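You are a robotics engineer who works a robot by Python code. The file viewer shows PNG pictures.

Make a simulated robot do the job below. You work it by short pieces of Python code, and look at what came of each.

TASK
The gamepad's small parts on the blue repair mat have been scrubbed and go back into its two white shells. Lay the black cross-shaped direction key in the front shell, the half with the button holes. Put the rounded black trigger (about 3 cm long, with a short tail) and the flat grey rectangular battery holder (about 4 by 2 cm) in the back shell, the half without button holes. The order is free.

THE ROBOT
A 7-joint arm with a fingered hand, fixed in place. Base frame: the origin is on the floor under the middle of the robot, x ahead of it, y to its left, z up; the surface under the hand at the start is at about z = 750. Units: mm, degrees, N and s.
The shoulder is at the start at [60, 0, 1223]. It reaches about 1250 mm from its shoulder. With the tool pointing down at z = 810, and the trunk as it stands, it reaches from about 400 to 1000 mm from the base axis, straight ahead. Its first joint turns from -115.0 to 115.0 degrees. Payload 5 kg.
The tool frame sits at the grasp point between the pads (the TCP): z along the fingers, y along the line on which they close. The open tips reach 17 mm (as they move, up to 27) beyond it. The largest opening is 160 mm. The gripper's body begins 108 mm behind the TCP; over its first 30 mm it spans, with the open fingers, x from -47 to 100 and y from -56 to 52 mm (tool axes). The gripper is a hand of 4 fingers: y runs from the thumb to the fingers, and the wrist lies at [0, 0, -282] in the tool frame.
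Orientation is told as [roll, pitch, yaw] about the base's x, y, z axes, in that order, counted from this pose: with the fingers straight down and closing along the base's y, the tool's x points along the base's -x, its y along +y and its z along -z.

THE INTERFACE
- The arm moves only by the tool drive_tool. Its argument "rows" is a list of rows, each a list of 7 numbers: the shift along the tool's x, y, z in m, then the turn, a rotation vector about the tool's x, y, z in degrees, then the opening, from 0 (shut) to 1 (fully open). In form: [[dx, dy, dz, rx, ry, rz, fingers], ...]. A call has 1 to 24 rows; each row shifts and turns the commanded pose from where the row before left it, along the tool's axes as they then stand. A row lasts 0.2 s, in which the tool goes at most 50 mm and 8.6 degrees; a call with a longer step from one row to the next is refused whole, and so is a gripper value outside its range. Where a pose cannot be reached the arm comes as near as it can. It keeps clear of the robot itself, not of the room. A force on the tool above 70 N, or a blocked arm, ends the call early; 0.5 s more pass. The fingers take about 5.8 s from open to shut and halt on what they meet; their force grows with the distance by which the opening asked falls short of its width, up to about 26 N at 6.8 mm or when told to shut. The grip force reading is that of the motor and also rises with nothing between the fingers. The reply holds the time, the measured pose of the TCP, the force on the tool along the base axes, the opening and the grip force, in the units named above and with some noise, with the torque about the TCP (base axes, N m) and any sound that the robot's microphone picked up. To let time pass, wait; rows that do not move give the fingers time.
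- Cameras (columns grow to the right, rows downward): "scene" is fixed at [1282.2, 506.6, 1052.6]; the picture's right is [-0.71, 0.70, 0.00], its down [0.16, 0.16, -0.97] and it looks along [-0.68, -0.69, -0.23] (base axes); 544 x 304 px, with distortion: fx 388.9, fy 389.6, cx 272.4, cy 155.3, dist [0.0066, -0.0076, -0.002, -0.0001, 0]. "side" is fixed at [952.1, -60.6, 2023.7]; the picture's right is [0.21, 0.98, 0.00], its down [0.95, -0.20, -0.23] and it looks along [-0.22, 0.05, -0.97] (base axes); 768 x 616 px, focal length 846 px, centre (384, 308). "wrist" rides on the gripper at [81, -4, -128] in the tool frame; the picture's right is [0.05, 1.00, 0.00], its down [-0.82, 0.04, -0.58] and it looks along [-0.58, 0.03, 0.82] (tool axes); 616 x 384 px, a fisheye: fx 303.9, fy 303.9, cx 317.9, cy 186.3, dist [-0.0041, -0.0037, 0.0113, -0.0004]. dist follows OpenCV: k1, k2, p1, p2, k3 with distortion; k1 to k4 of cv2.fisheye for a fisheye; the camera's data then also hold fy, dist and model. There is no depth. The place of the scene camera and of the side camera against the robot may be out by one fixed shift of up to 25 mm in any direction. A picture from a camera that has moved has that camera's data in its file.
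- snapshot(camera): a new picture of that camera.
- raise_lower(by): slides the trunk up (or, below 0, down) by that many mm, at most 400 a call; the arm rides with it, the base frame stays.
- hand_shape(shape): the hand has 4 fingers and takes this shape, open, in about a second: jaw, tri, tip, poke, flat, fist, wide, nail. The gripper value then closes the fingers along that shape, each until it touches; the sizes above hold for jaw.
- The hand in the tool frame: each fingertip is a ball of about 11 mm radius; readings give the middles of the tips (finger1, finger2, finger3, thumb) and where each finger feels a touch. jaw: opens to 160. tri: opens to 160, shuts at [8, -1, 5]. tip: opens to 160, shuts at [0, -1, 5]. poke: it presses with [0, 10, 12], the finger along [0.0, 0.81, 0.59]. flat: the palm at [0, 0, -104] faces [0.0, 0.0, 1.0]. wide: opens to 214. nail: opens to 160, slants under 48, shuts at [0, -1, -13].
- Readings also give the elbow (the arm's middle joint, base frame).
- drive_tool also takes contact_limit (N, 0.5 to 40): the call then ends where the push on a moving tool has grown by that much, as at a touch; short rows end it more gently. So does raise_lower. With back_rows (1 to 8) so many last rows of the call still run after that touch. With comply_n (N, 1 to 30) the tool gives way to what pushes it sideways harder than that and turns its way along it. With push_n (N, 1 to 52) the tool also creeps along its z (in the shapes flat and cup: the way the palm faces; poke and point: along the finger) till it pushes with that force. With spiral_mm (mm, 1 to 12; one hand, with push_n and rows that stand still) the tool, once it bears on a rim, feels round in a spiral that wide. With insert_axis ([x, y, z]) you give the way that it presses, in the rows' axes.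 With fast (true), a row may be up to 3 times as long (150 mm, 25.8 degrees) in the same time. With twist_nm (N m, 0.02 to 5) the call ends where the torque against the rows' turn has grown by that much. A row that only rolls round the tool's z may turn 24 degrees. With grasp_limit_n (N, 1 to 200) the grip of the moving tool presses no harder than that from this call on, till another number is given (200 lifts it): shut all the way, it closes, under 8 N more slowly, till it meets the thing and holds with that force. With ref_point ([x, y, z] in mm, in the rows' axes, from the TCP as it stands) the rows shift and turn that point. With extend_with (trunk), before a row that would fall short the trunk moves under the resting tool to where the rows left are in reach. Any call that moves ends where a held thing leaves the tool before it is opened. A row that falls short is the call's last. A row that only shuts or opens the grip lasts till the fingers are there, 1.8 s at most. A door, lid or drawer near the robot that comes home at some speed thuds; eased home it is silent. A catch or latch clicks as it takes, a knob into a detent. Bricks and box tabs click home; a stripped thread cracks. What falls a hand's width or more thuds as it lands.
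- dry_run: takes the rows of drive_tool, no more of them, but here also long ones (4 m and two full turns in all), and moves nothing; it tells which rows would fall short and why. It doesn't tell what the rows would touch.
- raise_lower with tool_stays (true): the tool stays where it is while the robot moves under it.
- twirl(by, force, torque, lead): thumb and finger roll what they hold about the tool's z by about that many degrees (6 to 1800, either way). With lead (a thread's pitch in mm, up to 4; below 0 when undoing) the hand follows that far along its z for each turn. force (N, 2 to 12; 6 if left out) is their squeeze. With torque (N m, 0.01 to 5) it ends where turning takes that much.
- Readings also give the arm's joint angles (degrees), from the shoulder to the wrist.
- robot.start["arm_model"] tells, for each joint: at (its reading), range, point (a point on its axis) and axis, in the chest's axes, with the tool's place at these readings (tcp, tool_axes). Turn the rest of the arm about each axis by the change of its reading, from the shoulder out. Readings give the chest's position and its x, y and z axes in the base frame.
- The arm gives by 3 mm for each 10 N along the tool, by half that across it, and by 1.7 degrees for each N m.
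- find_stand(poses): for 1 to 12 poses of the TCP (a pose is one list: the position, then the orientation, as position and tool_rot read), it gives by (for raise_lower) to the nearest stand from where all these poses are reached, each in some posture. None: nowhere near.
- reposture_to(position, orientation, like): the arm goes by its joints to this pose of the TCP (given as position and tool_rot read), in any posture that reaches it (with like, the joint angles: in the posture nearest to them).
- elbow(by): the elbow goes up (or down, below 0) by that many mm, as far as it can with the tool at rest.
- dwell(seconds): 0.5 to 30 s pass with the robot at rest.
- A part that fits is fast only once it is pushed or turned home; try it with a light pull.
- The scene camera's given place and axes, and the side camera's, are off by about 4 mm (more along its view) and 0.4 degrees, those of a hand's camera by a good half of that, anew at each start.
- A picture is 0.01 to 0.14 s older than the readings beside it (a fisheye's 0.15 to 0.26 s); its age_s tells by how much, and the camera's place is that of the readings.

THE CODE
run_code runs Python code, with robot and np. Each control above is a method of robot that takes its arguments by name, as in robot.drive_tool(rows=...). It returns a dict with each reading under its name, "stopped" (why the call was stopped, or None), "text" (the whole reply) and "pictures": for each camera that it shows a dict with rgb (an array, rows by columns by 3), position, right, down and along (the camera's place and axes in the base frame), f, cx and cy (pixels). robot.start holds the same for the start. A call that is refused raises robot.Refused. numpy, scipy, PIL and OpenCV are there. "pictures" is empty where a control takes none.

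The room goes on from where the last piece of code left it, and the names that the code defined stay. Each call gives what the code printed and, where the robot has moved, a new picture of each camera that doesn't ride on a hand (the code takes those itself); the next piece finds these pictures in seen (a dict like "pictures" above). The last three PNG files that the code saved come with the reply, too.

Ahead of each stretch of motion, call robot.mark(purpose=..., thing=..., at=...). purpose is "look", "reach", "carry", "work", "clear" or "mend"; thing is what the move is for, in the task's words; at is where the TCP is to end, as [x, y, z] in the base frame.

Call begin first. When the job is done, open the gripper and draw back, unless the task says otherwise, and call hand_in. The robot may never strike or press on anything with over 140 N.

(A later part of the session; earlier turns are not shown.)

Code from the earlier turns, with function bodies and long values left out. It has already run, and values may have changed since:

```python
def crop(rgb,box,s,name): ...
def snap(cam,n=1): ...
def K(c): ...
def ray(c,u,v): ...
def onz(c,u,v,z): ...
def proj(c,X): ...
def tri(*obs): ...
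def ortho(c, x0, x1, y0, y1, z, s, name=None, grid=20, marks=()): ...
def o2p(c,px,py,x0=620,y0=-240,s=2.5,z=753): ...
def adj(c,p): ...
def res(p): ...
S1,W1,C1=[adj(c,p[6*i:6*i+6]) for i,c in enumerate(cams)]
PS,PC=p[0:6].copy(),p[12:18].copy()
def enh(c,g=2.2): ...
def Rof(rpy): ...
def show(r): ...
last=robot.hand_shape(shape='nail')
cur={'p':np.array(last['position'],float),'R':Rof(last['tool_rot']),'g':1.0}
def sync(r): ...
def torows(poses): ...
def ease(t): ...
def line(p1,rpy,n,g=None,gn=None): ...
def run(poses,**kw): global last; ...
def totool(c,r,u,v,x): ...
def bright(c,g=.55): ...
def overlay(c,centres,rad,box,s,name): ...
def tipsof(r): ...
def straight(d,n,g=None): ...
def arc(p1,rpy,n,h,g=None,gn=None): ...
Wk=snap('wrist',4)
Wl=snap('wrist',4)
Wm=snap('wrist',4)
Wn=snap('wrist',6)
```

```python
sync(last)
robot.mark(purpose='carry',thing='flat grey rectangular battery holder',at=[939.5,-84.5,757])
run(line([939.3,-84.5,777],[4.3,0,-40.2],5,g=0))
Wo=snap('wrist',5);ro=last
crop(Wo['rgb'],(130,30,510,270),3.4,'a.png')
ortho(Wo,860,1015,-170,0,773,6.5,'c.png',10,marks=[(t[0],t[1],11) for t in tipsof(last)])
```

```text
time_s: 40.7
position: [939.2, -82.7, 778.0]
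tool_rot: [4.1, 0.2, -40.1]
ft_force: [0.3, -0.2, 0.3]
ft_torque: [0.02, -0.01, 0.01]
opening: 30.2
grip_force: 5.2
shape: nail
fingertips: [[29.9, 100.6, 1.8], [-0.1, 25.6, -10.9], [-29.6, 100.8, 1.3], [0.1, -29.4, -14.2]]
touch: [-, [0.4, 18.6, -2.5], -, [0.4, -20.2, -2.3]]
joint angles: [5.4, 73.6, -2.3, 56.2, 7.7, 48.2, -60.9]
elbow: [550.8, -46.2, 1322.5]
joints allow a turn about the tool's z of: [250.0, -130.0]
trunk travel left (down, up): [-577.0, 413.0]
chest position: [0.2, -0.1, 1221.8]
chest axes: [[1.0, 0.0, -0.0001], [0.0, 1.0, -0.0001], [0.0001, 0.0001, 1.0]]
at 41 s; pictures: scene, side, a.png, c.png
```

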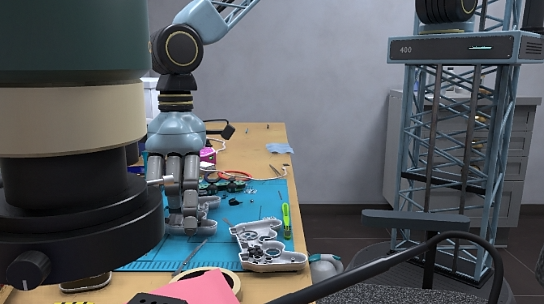

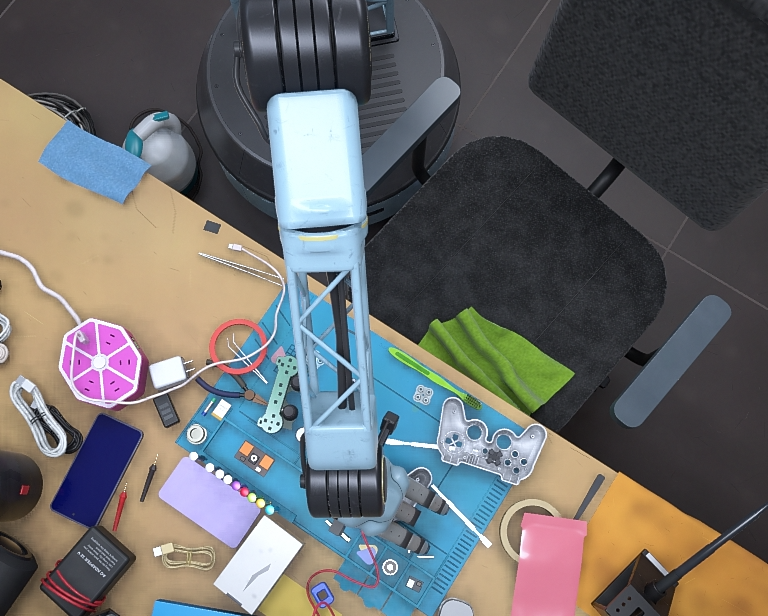

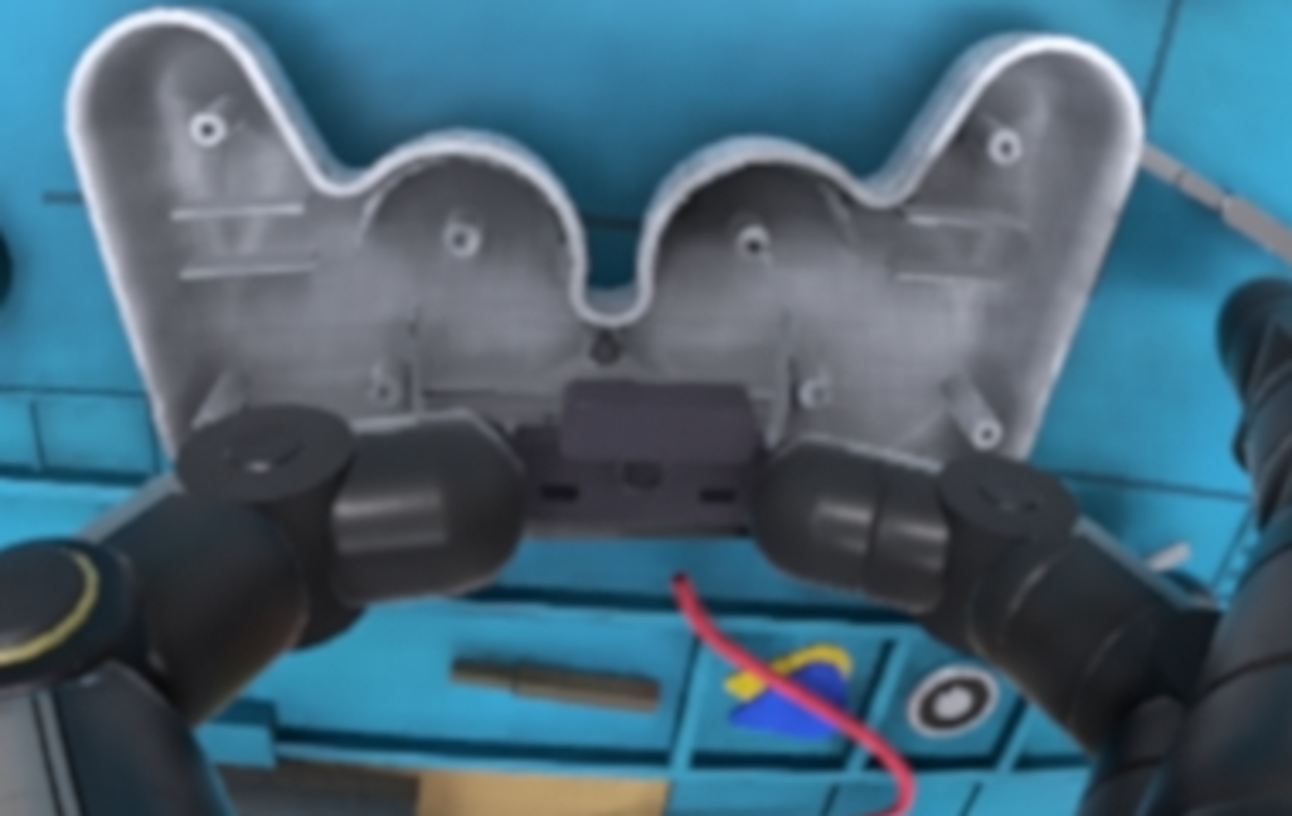

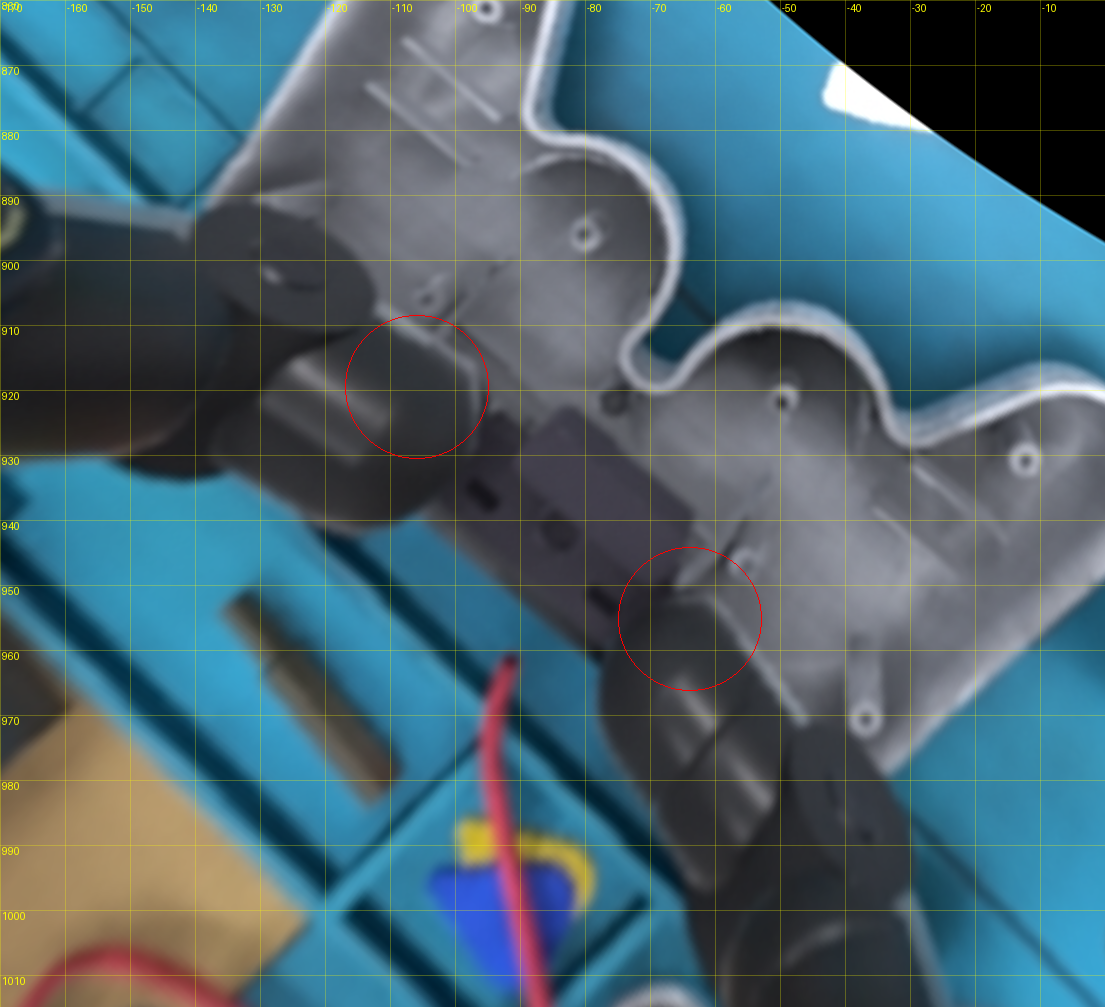

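```python
sync(last)
ps=[(cur['p']+[0,0,-d],cur['R'],0) for d in (4,8,11,13,15,16.5,18,19,20,21,22,23,24)]
run(ps,contact_limit=1.8)
Wp=snap('wrist',4);crop(enh(Wp,.75)['rgb'],(130,30,510,270),3.4,'a.png')
C=snap('scene',4);crop(C['rgb'],(140,170,250,255),10,'c.png')
```

```text
time_s: 42.7
position: [939.5, -85.3, 762.6]
tool_rot: [4.1, 0.2, -40.1]
ft_force: [0.1, -0.5, 1.3]
ft_torque: [-0.01, 0.06, 0.0]
opening: 29.9
grip_force: 5.0
shape: nail
fingertips: [[29.9, 100.6, 1.8], [-0.1, 25.6, -10.9], [-29.6, 100.8, 1.3], [0.1, -29.4, -14.2]]
touch: [-, [0.0, 19.1, -1.6], -, [1.0, -23.1, -2.6]]
joint angles: [5.6, 75.1, -2.2, 55.3, 7.6, 47.7, -61.0]
elbow: [548.6, -50.9, 1309.5]
joints allow a turn about the tool's z of: [250.0, -130.0]
trunk travel left (down, up): [-577.0, 413.0]
chest position: [0.3, -0.2, 1221.8]
chest axes: [[1.0, 0.0, -0.0001], [0.0, 1.0, 0.0], [0.0001, 0.0, 1.0]]
stopped in row 7: the force on the tool changed by as much as was asked; the commanded pose now lies on the row's line, as far along as the tool got
at 43 s; pictures: scene, side, a.png, c.png
```

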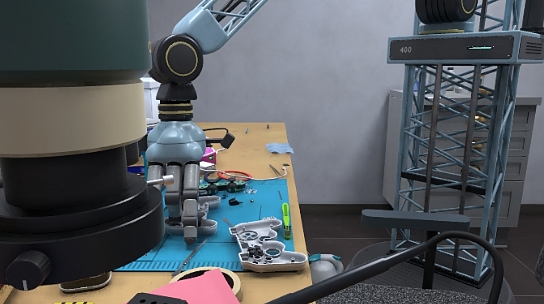

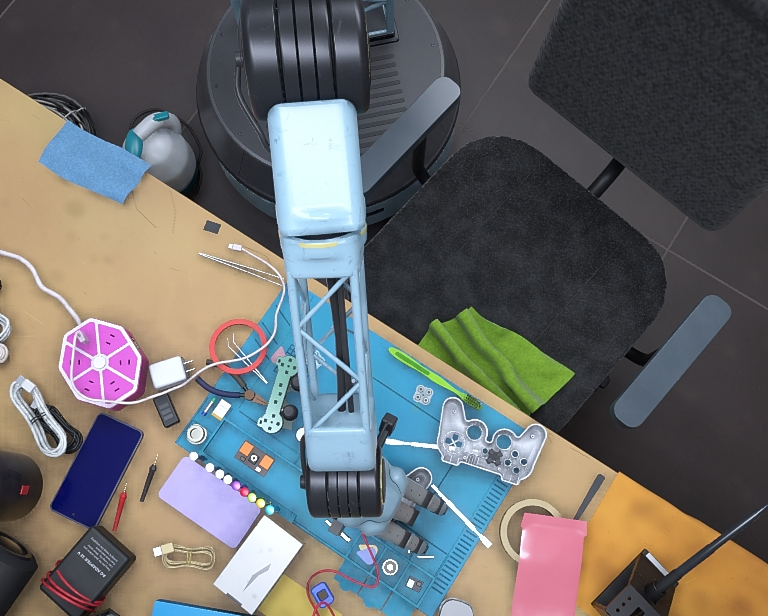

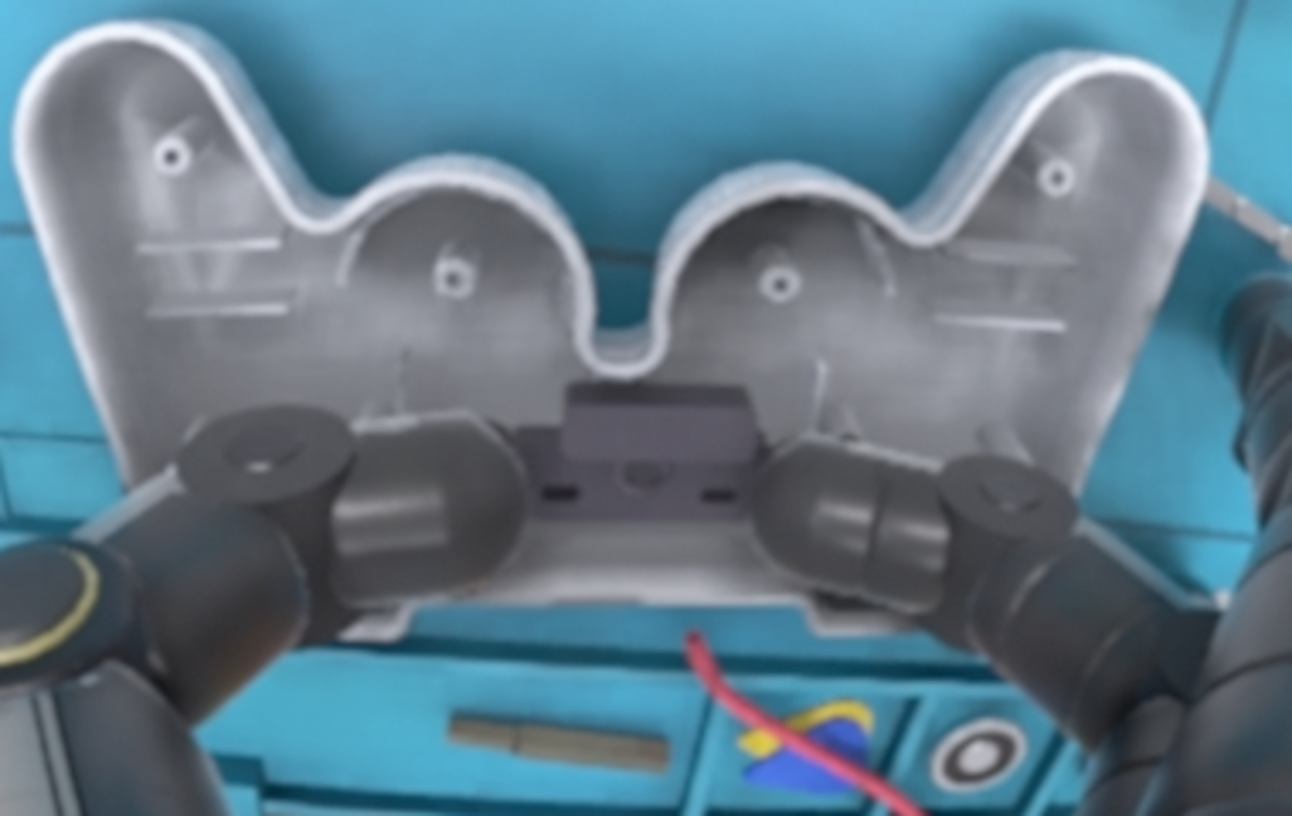

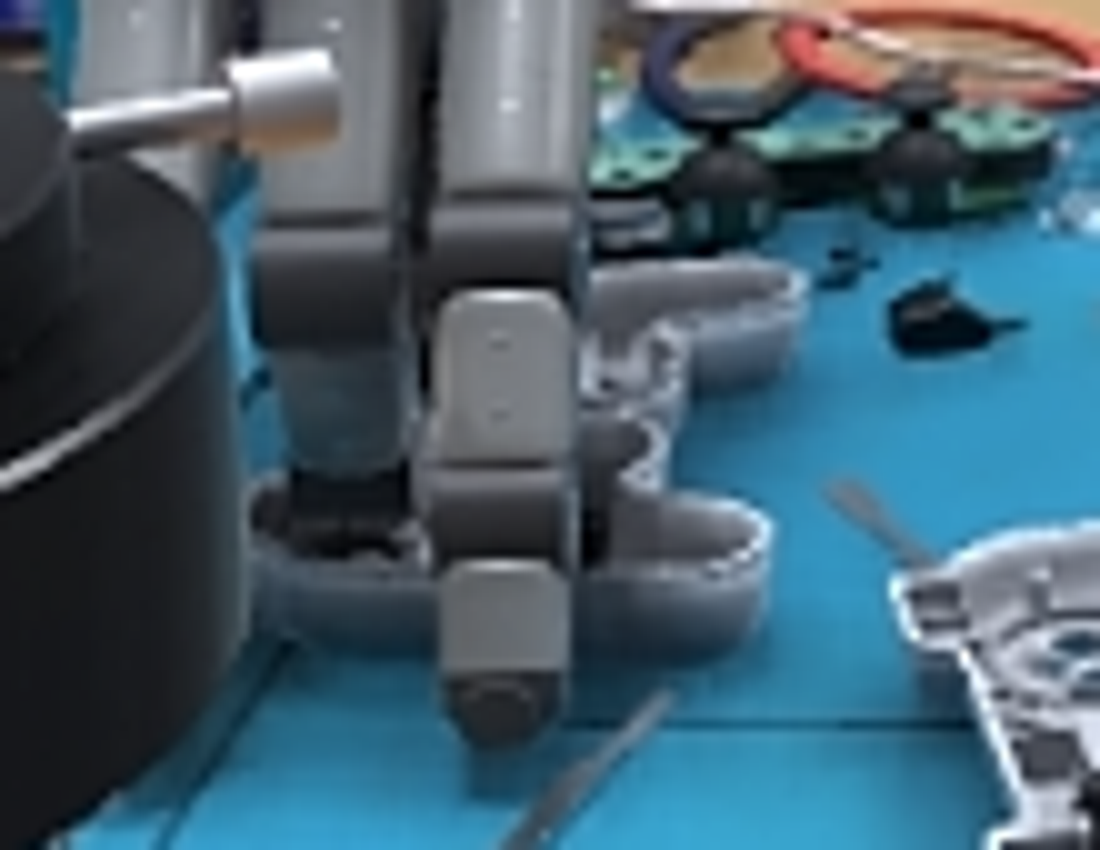

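```python
robot.mark(purpose='clear',thing='flat grey rectangular battery holder',at=[939.5,-85,806])
p0=cur['p'].copy();Rr=cur['R']
run([(p0+[0,0,.8],Rr,35/160),(p0+[0,0,.8],Rr,40.5/160),(p0+[0,0,.8],Rr,40.5/160),(p0+[0,0,.8],Rr,40.5/160)])
Wp=snap('wrist',4);crop(enh(Wp,.75)['rgb'],(130,30,510,270),3.4,'a.png')
```

```text
time_s: 44.4
position: [940.3, -84.2, 762.8]
tool_rot: [4.1, 0.2, -40.1]
ft_force: [0.3, 0.7, 0.4]
mean force: [0.01, 0.74, 0.46]
ft_torque: [-0.01, 0.02, -0.02]
opening: 39.2
grip_force: 0.0
shape: nail
fingertips: [[29.3, 123.8, -13.3], [0.3, 31.1, -11.3], [-30.0, 123.0, -14.3], [0.5, -32.9, -14.2]]
touch: [-, -, -, [2.4, -68.5, -13.9]]
joint angles: [5.6, 75.0, -2.2, 55.3, 7.6, 47.7, -61.0]
elbow: [550.6, -48.2, 1310.3]
joints allow a turn about the tool's z of: [250.0, -130.0]
trunk travel left (down, up): [-577.0, 413.0]
chest position: [0.3, -0.1, 1221.8]
chest axes: [[1.0, 0.0, -0.0001], [0.0, 1.0, -0.0001], [0.0001, 0.0001, 1.0]]
at 45 s; pictures: scene, side, a.png
```

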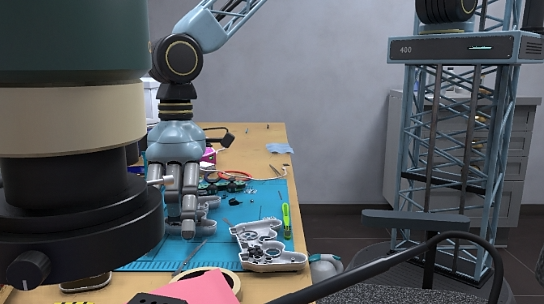

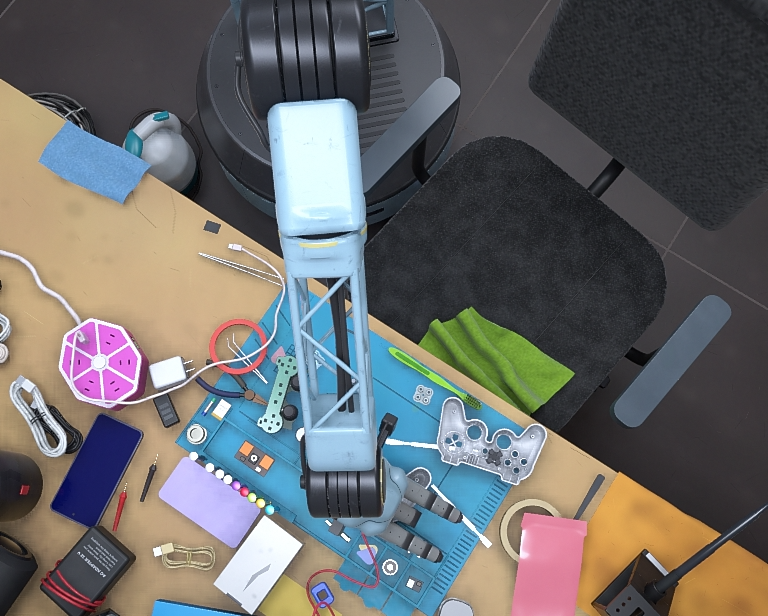

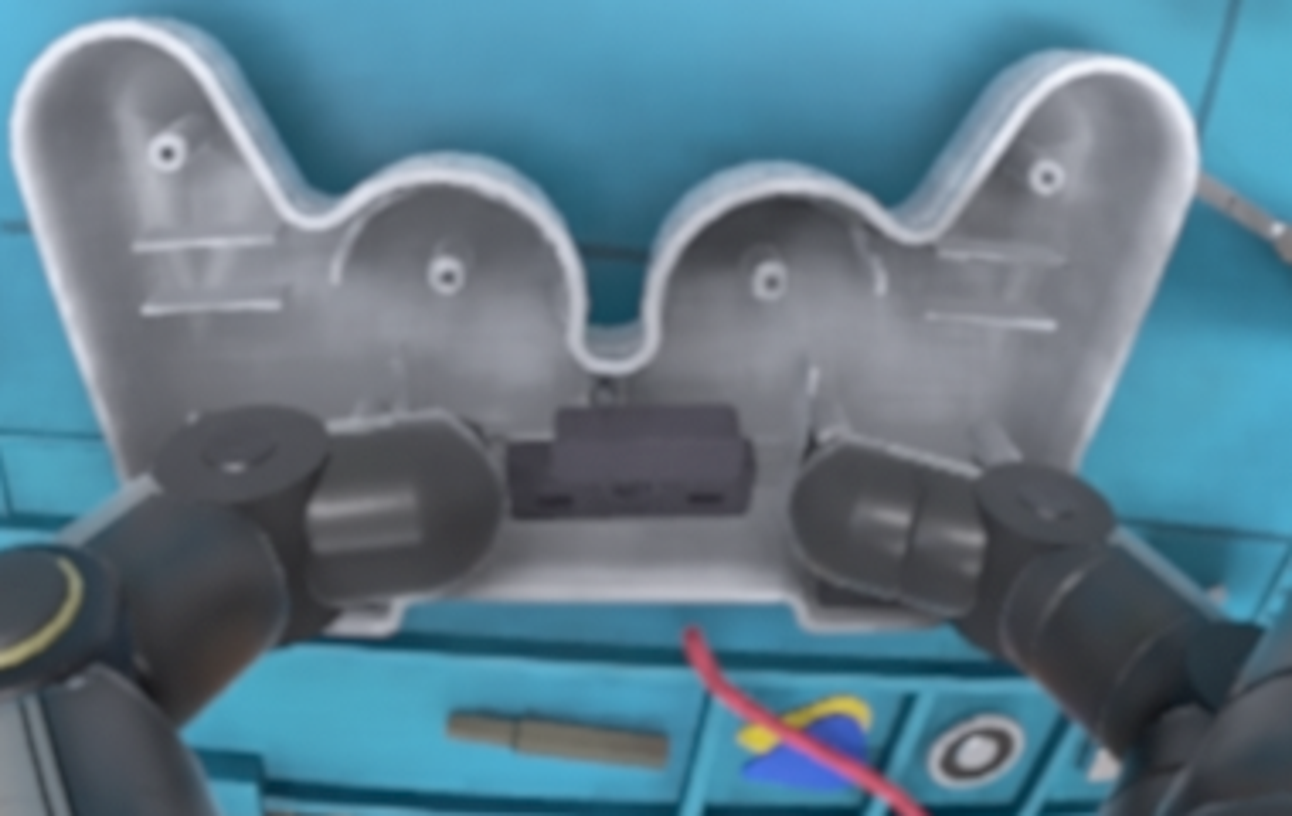

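```python
sync(last)
run(line(cur['p']+[0.5,0.5,62],cur['R'],7))
Wq=snap('wrist',6);rq=last
crop(enh(Wq,.9)['rgb'],(160,10,480,200),4,'a.png')
U=np.array([.647,.763,0]);V=np.array([.763,-.647,0]);O=np.array([928,-79.5,0])
def pn(u,v): return (Wn,u/2-.5,v/2-.5)
def po(u,v): return (Wo,130+u/3.4-.5,30+v/3.4-.5)
def pS(px,py): return (S1,*proj(S1,[825+py/6,-155+px/6,760])[0])
S2=dict(S1);S2['position']=S1['position']+np.array([2.5,1.2,0])
for n,a,b,s in [('ctr post',(633,231),(605,347),(445,607)),('R inner post',(742,255),(814,394),(587,772)),('L inner post',(519,250),(383,388),(259,496)),('R outer post',(829,274),(987,433),(713,890)),('R bulge post',(710,177),(754,244),(624,600)),('L bulge post',(561,172),(461,239),(419,434)),('R handle post',(836,128),(1005,147),(877,650)),('L rib end',(415,190),(180,276),(192,270)),('L rib in',(482,187),(315,268),(290,357))]:
    X,e=tri(pn(*a),po(*b),(S2,*pS(*s)[1:]));print(n,X,e,'u,v',round((X-O)@U,1),round((X-O)@V,1))
ortho(bright(Wk),770,835,-145,-65,757,12,'b.png',10)
S=adj(snap('side',4),PS)
C=snap('scene',4);crop(C['rgb'],(150,170,260,255),10,'c.png')
```

```text
time_s: 46.3
position: [940.2, -84.5, 824.3]
tool_rot: [4.2, 0.0, -40.0]
ft_force: [-0.1, 0.7, -0.2]
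ft_torque: [-0.01, 0.0, 0.0]
opening: 39.7
grip_force: 0.0
shape: nail
fingertips: [[30.2, 125.3, -14.8], [0.3, 31.1, -11.3], [-30.0, 123.0, -14.3], [0.5, -32.9, -14.2]]
joint angles: [5.6, 69.6, -2.1, 58.3, 7.1, 50.0, -60.6]
elbow: [541.2, -47.3, 1352.8]
joints allow a turn about the tool's z of: [250.0, -130.0]
trunk travel left (down, up): [-577.0, 413.0]
chest position: [0.2, -0.1, 1221.8]
chest axes: [[1.0, 0.0, 0.0], [0.0, 1.0, -0.0001], [0.0, 0.0001, 1.0]]
ctr post [928.6 -79.7 756.1] [0.7, 0.7, 0.1] u,v 0.2 0.6
R inner post [956.1 -56.6 758.7] [0.8, 1.0, 0.6] u,v 35.7 6.6
L inner post [ 910.  -110.8  758.7] [0.5, 0.5, 0.1] u,v -35.5 6.5
R outer post [975.8 -35.9 766.7] [0.6, 0.7, 0.8] u,v 64.2 8.3
R bulge post [927.5 -50.1 760.1] [0.6, 0.7, 0.3] u,v 22.1 -19.4
L bulge post [899.5 -84.3 758.1] [0.3, 0.4, 0.3] u,v -22.1 -18.6
R handle post [936.3  -8.9 761.7] [0.9, 0.9, 1.3] u,v 59.2 -39.3
L rib end [ 873.2 -121.7  759. ] [0.7, 0.3, 0.9] u,v -67.7 -14.5
L rib in [ 887.4 -105.4  757.6] [0.6, 0.7, 0.6] u,v -46.0 -14.2
at 46 s; pictures: scene, side, a.png, b.png, c.png
```

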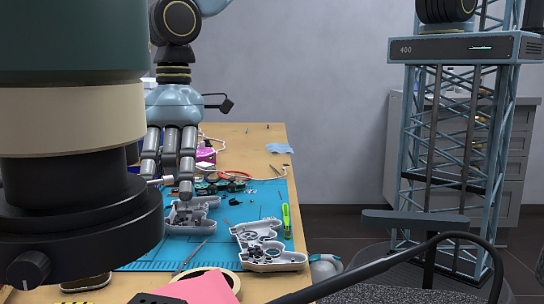

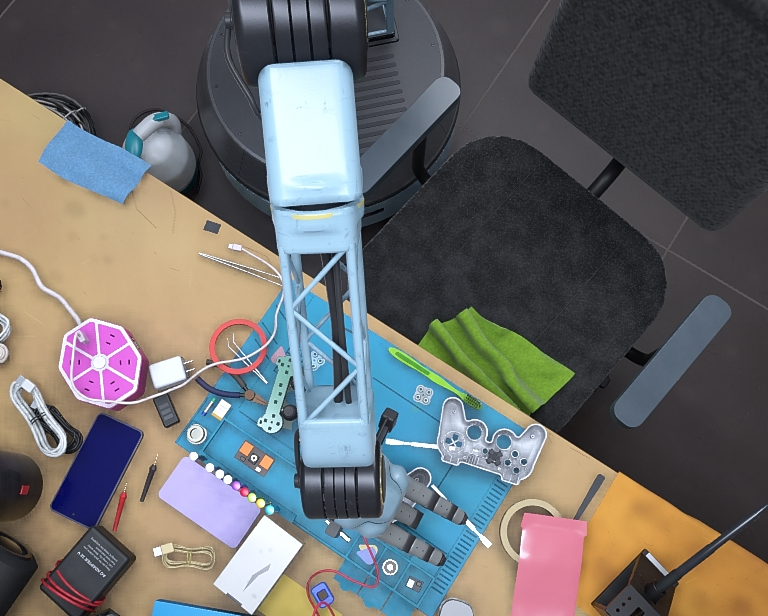

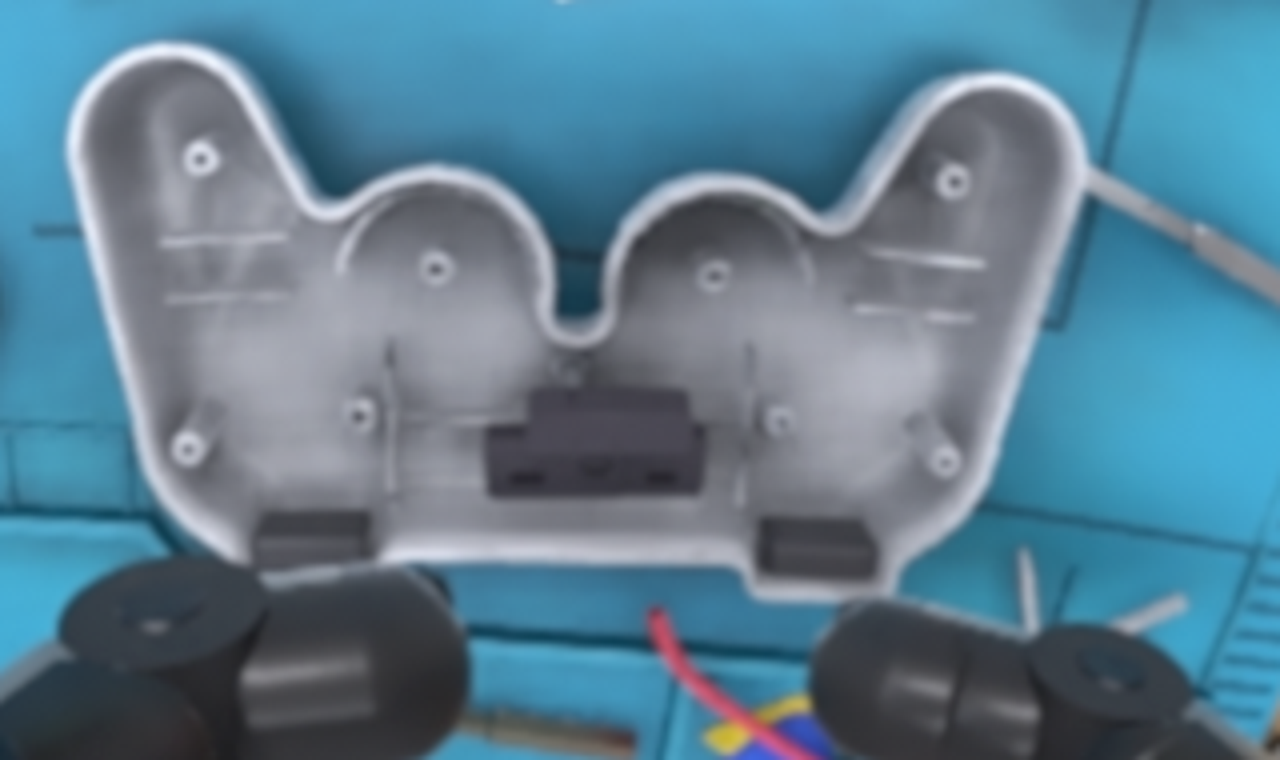

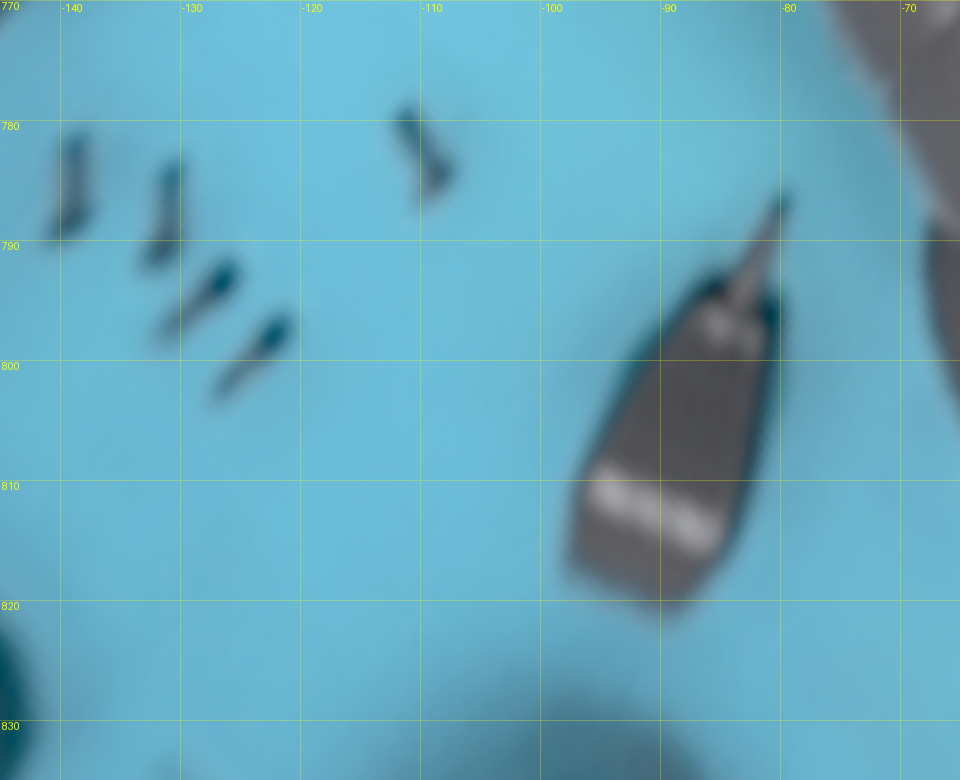

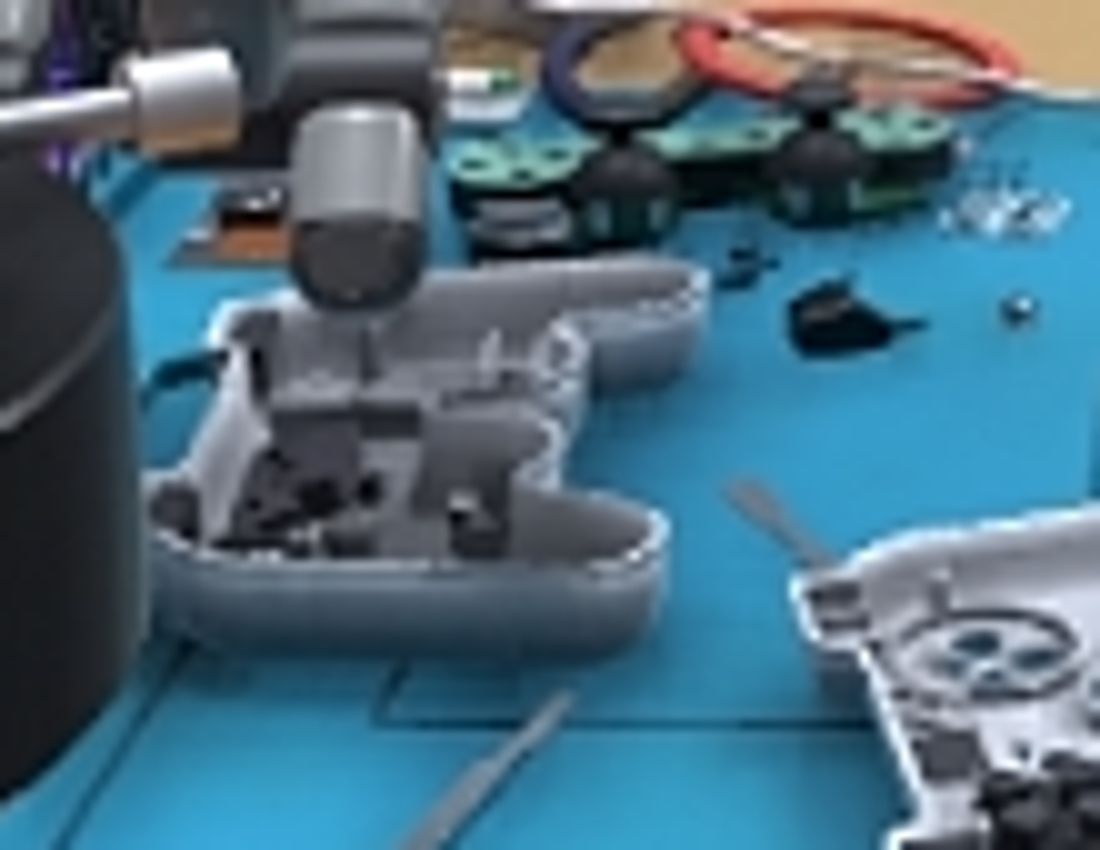

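```python
robot.mark(purpose='reach',thing='rounded black trigger',at=[809.5,-88.5,770])
last=robot.hand_shape(shape='tip');print(last['text'])
sync(last);cur['g']=last['opening']/160
n=24 if last['opening']>100 else 12
ps=arc([809.5,-88.5,794],[0,0,-24],n,18,g=25/160,gn=n-3)
run(ps)
Wr=snap('wrist',5);rr=last
crop(bright(Wr,.7)['rgb'],(160,60,480,260),4,'a.png')
ortho(bright(Wr),770,850,-145,-45,757,11,'b.png',10,marks=[(t[0],t[1],11) for t in tipsof(last)])
C=snap('scene',4);crop(bright(C,.7)['rgb'],(190,140,290,220),11,'c.png')
```

```text
time_s: 47.2
position: [940.2, -84.5, 824.0]
tool_rot: [4.1, 0.1, -40.1]
ft_force: [-0.7, -0.7, 0.1]
ft_torque: [-0.02, 0.01, -0.02]
opening: 157.7
grip_force: 0.0
shape: tip
fingertips: [[30.2, 125.3, -14.8], [-0.4, 85.7, 7.0], [-30.0, 123.0, -14.3], [-0.8, -89.1, 6.2]]
joint angles: [5.6, 69.7, -2.1, 58.3, 7.1, 50.0, -60.6]
elbow: [541.2, -47.3, 1352.8]
trunk travel left (down, up): [-577.0, 413.0]
chest position: [0.3, -0.2, 1221.8]
chest axes: [[1.0, 0.0, -0.0002], [0.0, 1.0, 0.0], [0.0002, 0.0, 1.0]]
time_s: 52.5
position: [809.3, -86.5, 794.6]
tool_rot: [0.0, -0.3, -23.9]
ft_force: [0.6, -0.3, 0.1]
ft_torque: [0.02, 0.01, -0.02]
opening: 25.1
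grip_force: 0.1
shape: tip
fingertips: [[30.2, 125.3, -14.8], [0.0, 22.7, 5.1], [-29.7, 119.8, -9.3], [-0.9, -25.3, 4.0]]
joint angles: [6.5, 60.4, -0.2, 84.8, 0.1, 34.4, -72.9]
elbow: [511.6, -52.6, 1432.2]
joints allow a turn about the tool's z of: [290.0, -140.0]
trunk travel left (down, up): [-577.0, 413.0]
chest position: [0.2, -0.2, 1221.8]
chest axes: [[1.0, 0.0, -0.0001], [0.0, 1.0, 0.0], [0.0001, 0.0, 1.0]]
at 52 s; pictures: scene, side, a.png, b.png, c.png
```

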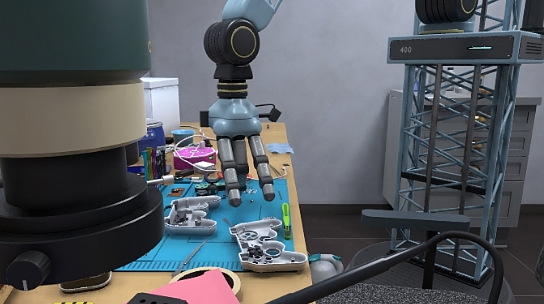

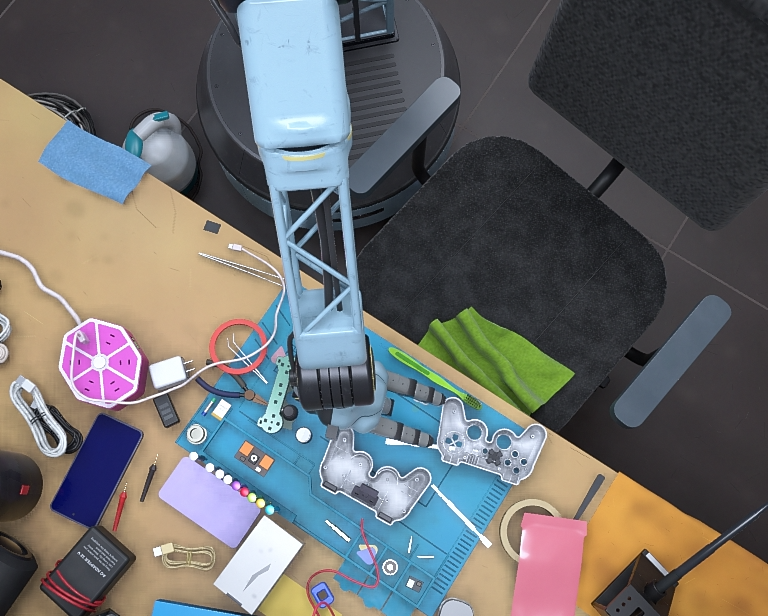

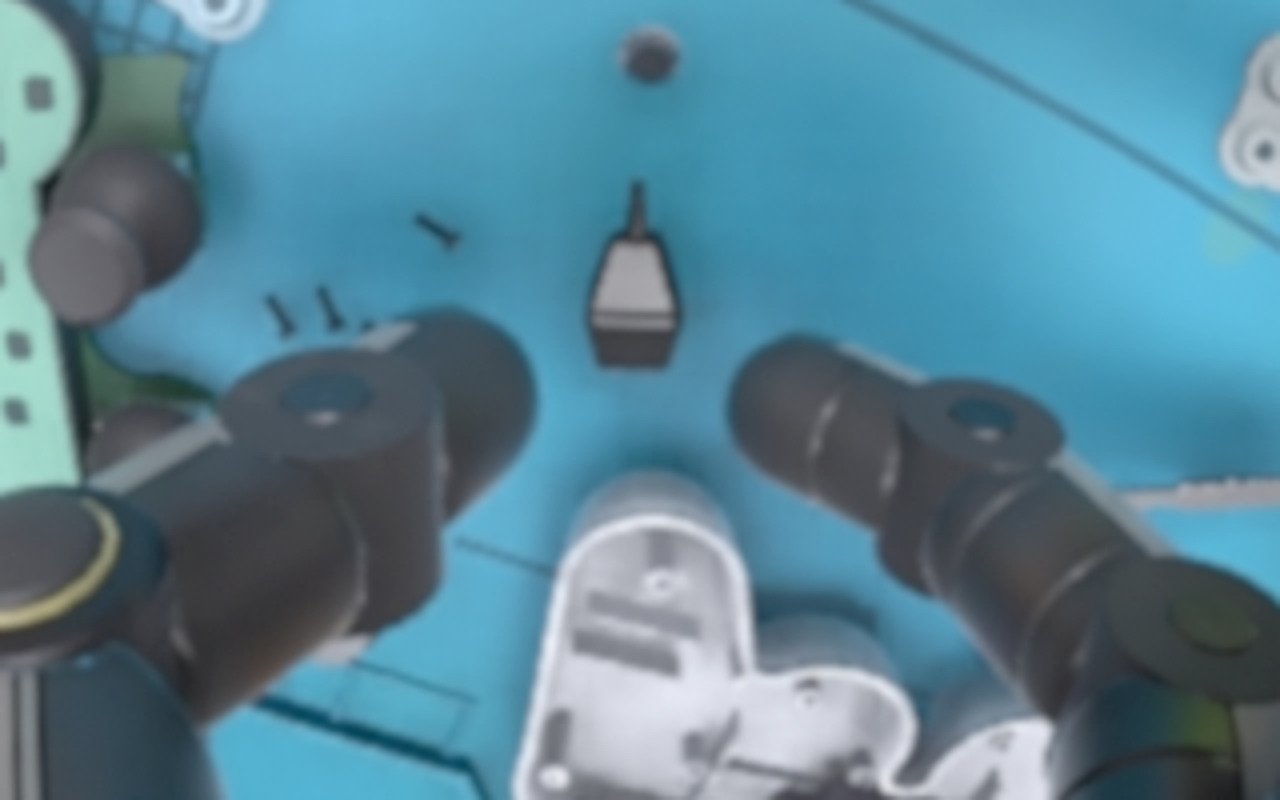

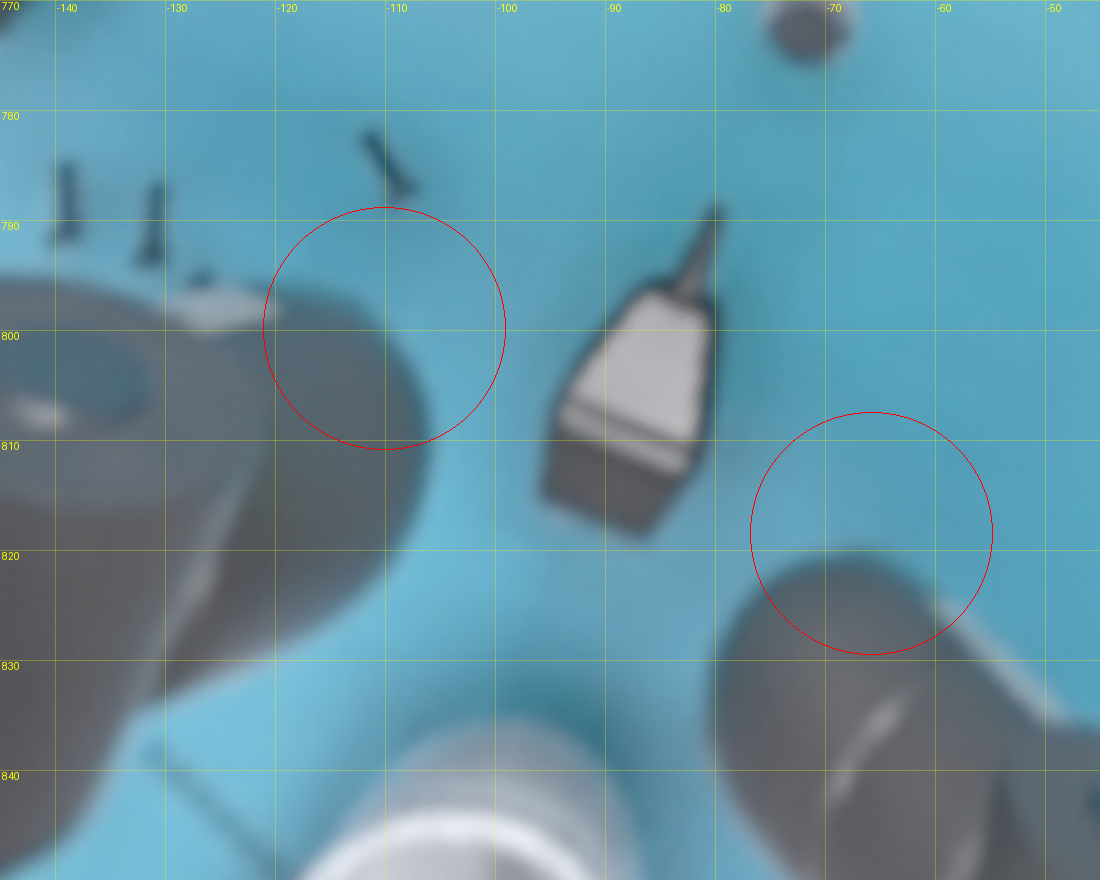

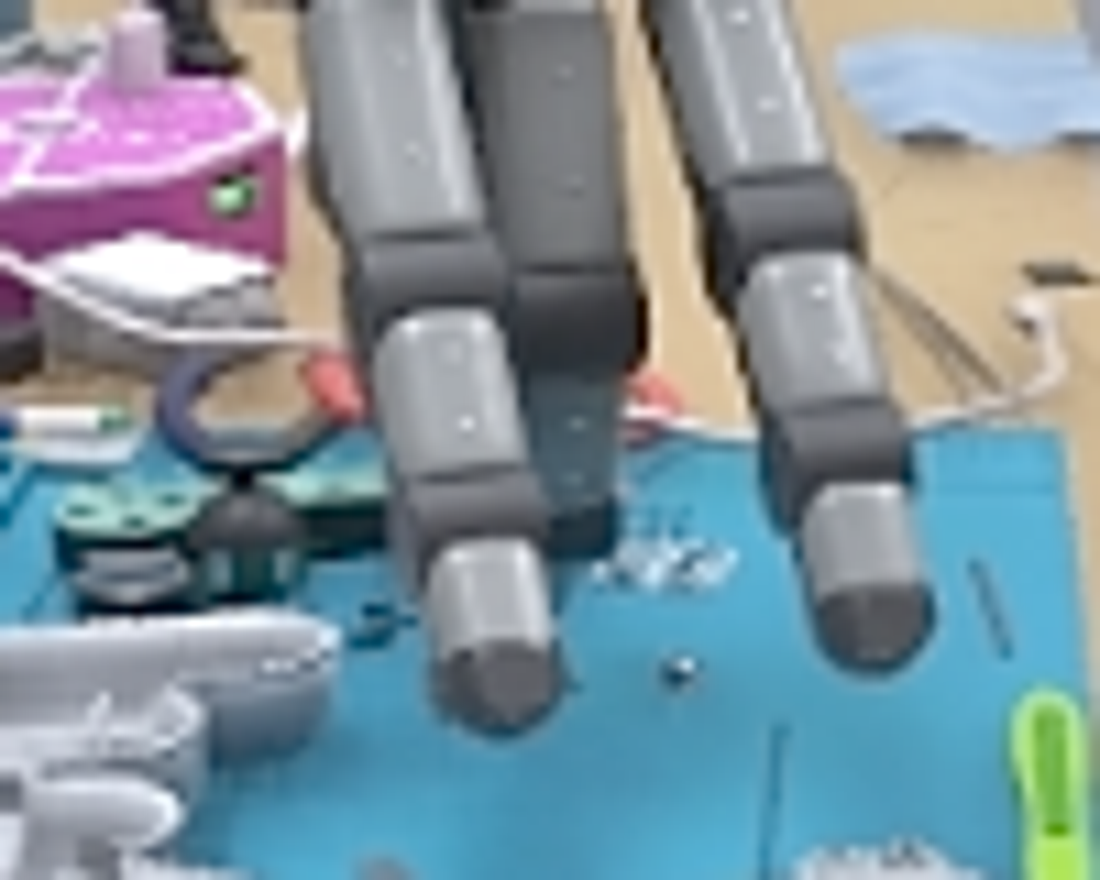

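```python
def totoolz(c,r,u,v,z):
    o,d=ray(c,u,v);R=Rof(r['tool_rot']);o=R.T@(o-np.array(r['position']));d=R.T@d
    return (o+d*(z-o[2])/d[2]).round(1)
print(totoolz(Wr,rr,160+452/4-.5,60+393/4-.5,4),totoolz(Wr,rr,160+799/4-.5,60+405/4-.5,5))
sync(last)
tgt=np.array([809.8,-88.0]);dxy=np.r_[tgt-cur['p'][:2],0]
ps=[(cur['p']+dxy*min(1,d/12)+[0,0,-d],cur['R'],cur['g']) for d in (5,10,15,19,21.5,23,24,25,26,27,28,29)]
run(ps,contact_limit=1.8)
Ws=snap('wrist',4);rs=last
crop(bright(Ws,.6)['rgb'],(200,90,440,230),5,'a.png')
```

```text
[  4.7 -24.6   4. ] [ 4.7 19.5  5. ]
time_s: 54.5
position: [810.7, -89.8, 771.4]
tool_rot: [0.0, -0.3, -23.9]
ft_force: [1.1, -0.5, 0.8]
ft_torque: [-0.02, 0.0, -0.02]
opening: 25.6
grip_force: 0.2
shape: tip
fingertips: [[30.2, 125.3, -14.8], [0.3, 23.1, 5.5], [-30.2, 123.8, -14.5], [-0.9, -25.3, 4.0]]
touch: [-, -, -, [7.2, -28.3, 19.3]]
joint angles: [6.1, 62.6, -0.9, 83.7, 1.4, 33.5, -73.9]
elbow: [519.0, -53.2, 1409.7]
joints allow a turn about the tool's z of: [290.0, -140.0]
trunk travel left (down, up): [-577.0, 413.0]
chest position: [0.2, -0.2, 1221.6]
chest axes: [[1.0, 0.0, -0.0001], [0.0, 1.0, 0.0], [0.0001, 0.0, 1.0]]
stopped in row 8: the force on the tool changed by as much as was asked; the commanded pose now lies on the row's line, as far along as the tool got
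at 54 s; pictures: scene, side, a.png
```

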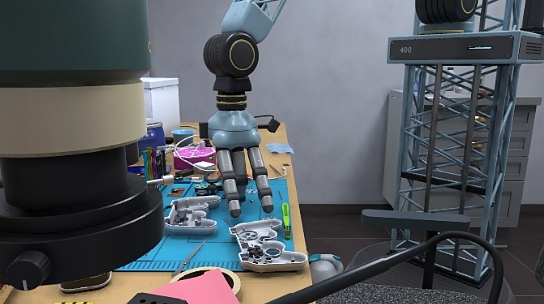

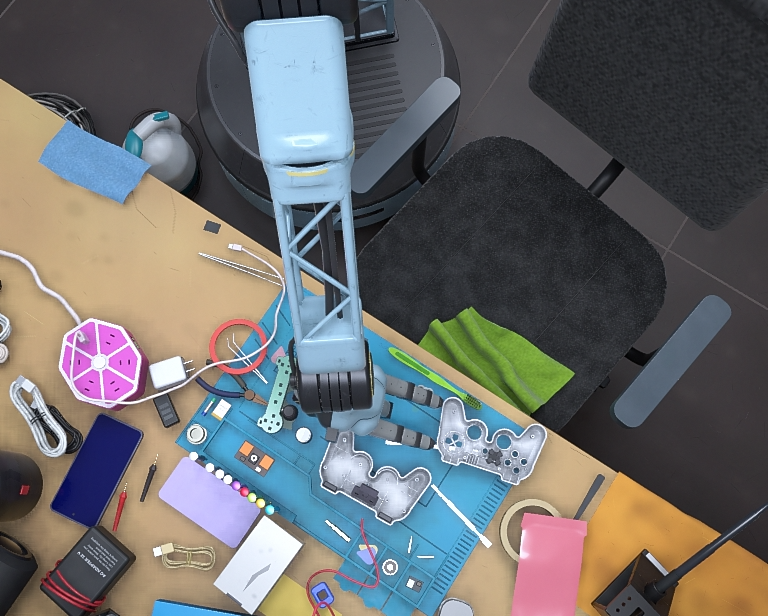

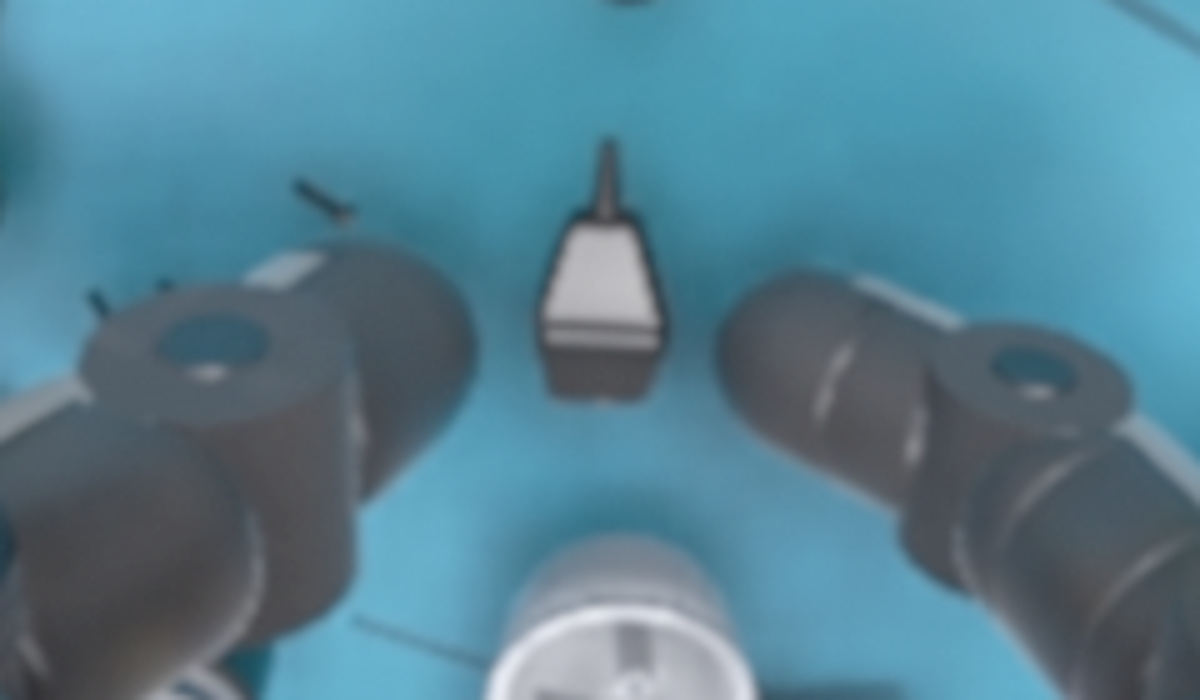

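```python
run(straight([0,0,0],2,g=0),grasp_limit_n=4)
Wt=snap('wrist',4);rt=last
crop(bright(Wt,.6)['rgb'],(200,90,440,230),5,'a.png')
```

```text
time_s: 56.0
position: [810.8, -89.8, 771.8]
tool_rot: [-0.1, -0.3, -23.9]
ft_force: [0.7, 0.7, 1.4]
mean force: [0.06, -0.03, 1.32]
ft_torque: [-0.03, 0.04, 0.0]
opening: 11.0
grip_force: 3.6
shape: tip
fingertips: [[30.4, 112.3, -5.6], [0.1, 14.8, 5.4], [-29.6, 114.2, -6.0], [-0.2, -19.9, 3.5]]
touch: [-, [0.8, 7.1, 7.0], -, [1.7, -13.3, 9.6]]
joint angles: [6.1, 62.6, -1.0, 83.7, 1.3, 33.5, -73.9]
elbow: [520.5, -50.4, 1416.9]
joints allow a turn about the tool's z of: [290.0, -140.0]
trunk travel left (down, up): [-577.0, 413.0]
chest position: [0.2, -0.1, 1221.6]
chest axes: [[1.0, 0.0, 0.0], [0.0, 1.0, -0.0001], [0.0, 0.0001, 1.0]]
at 56 s; pictures: scene, side, a.png
```

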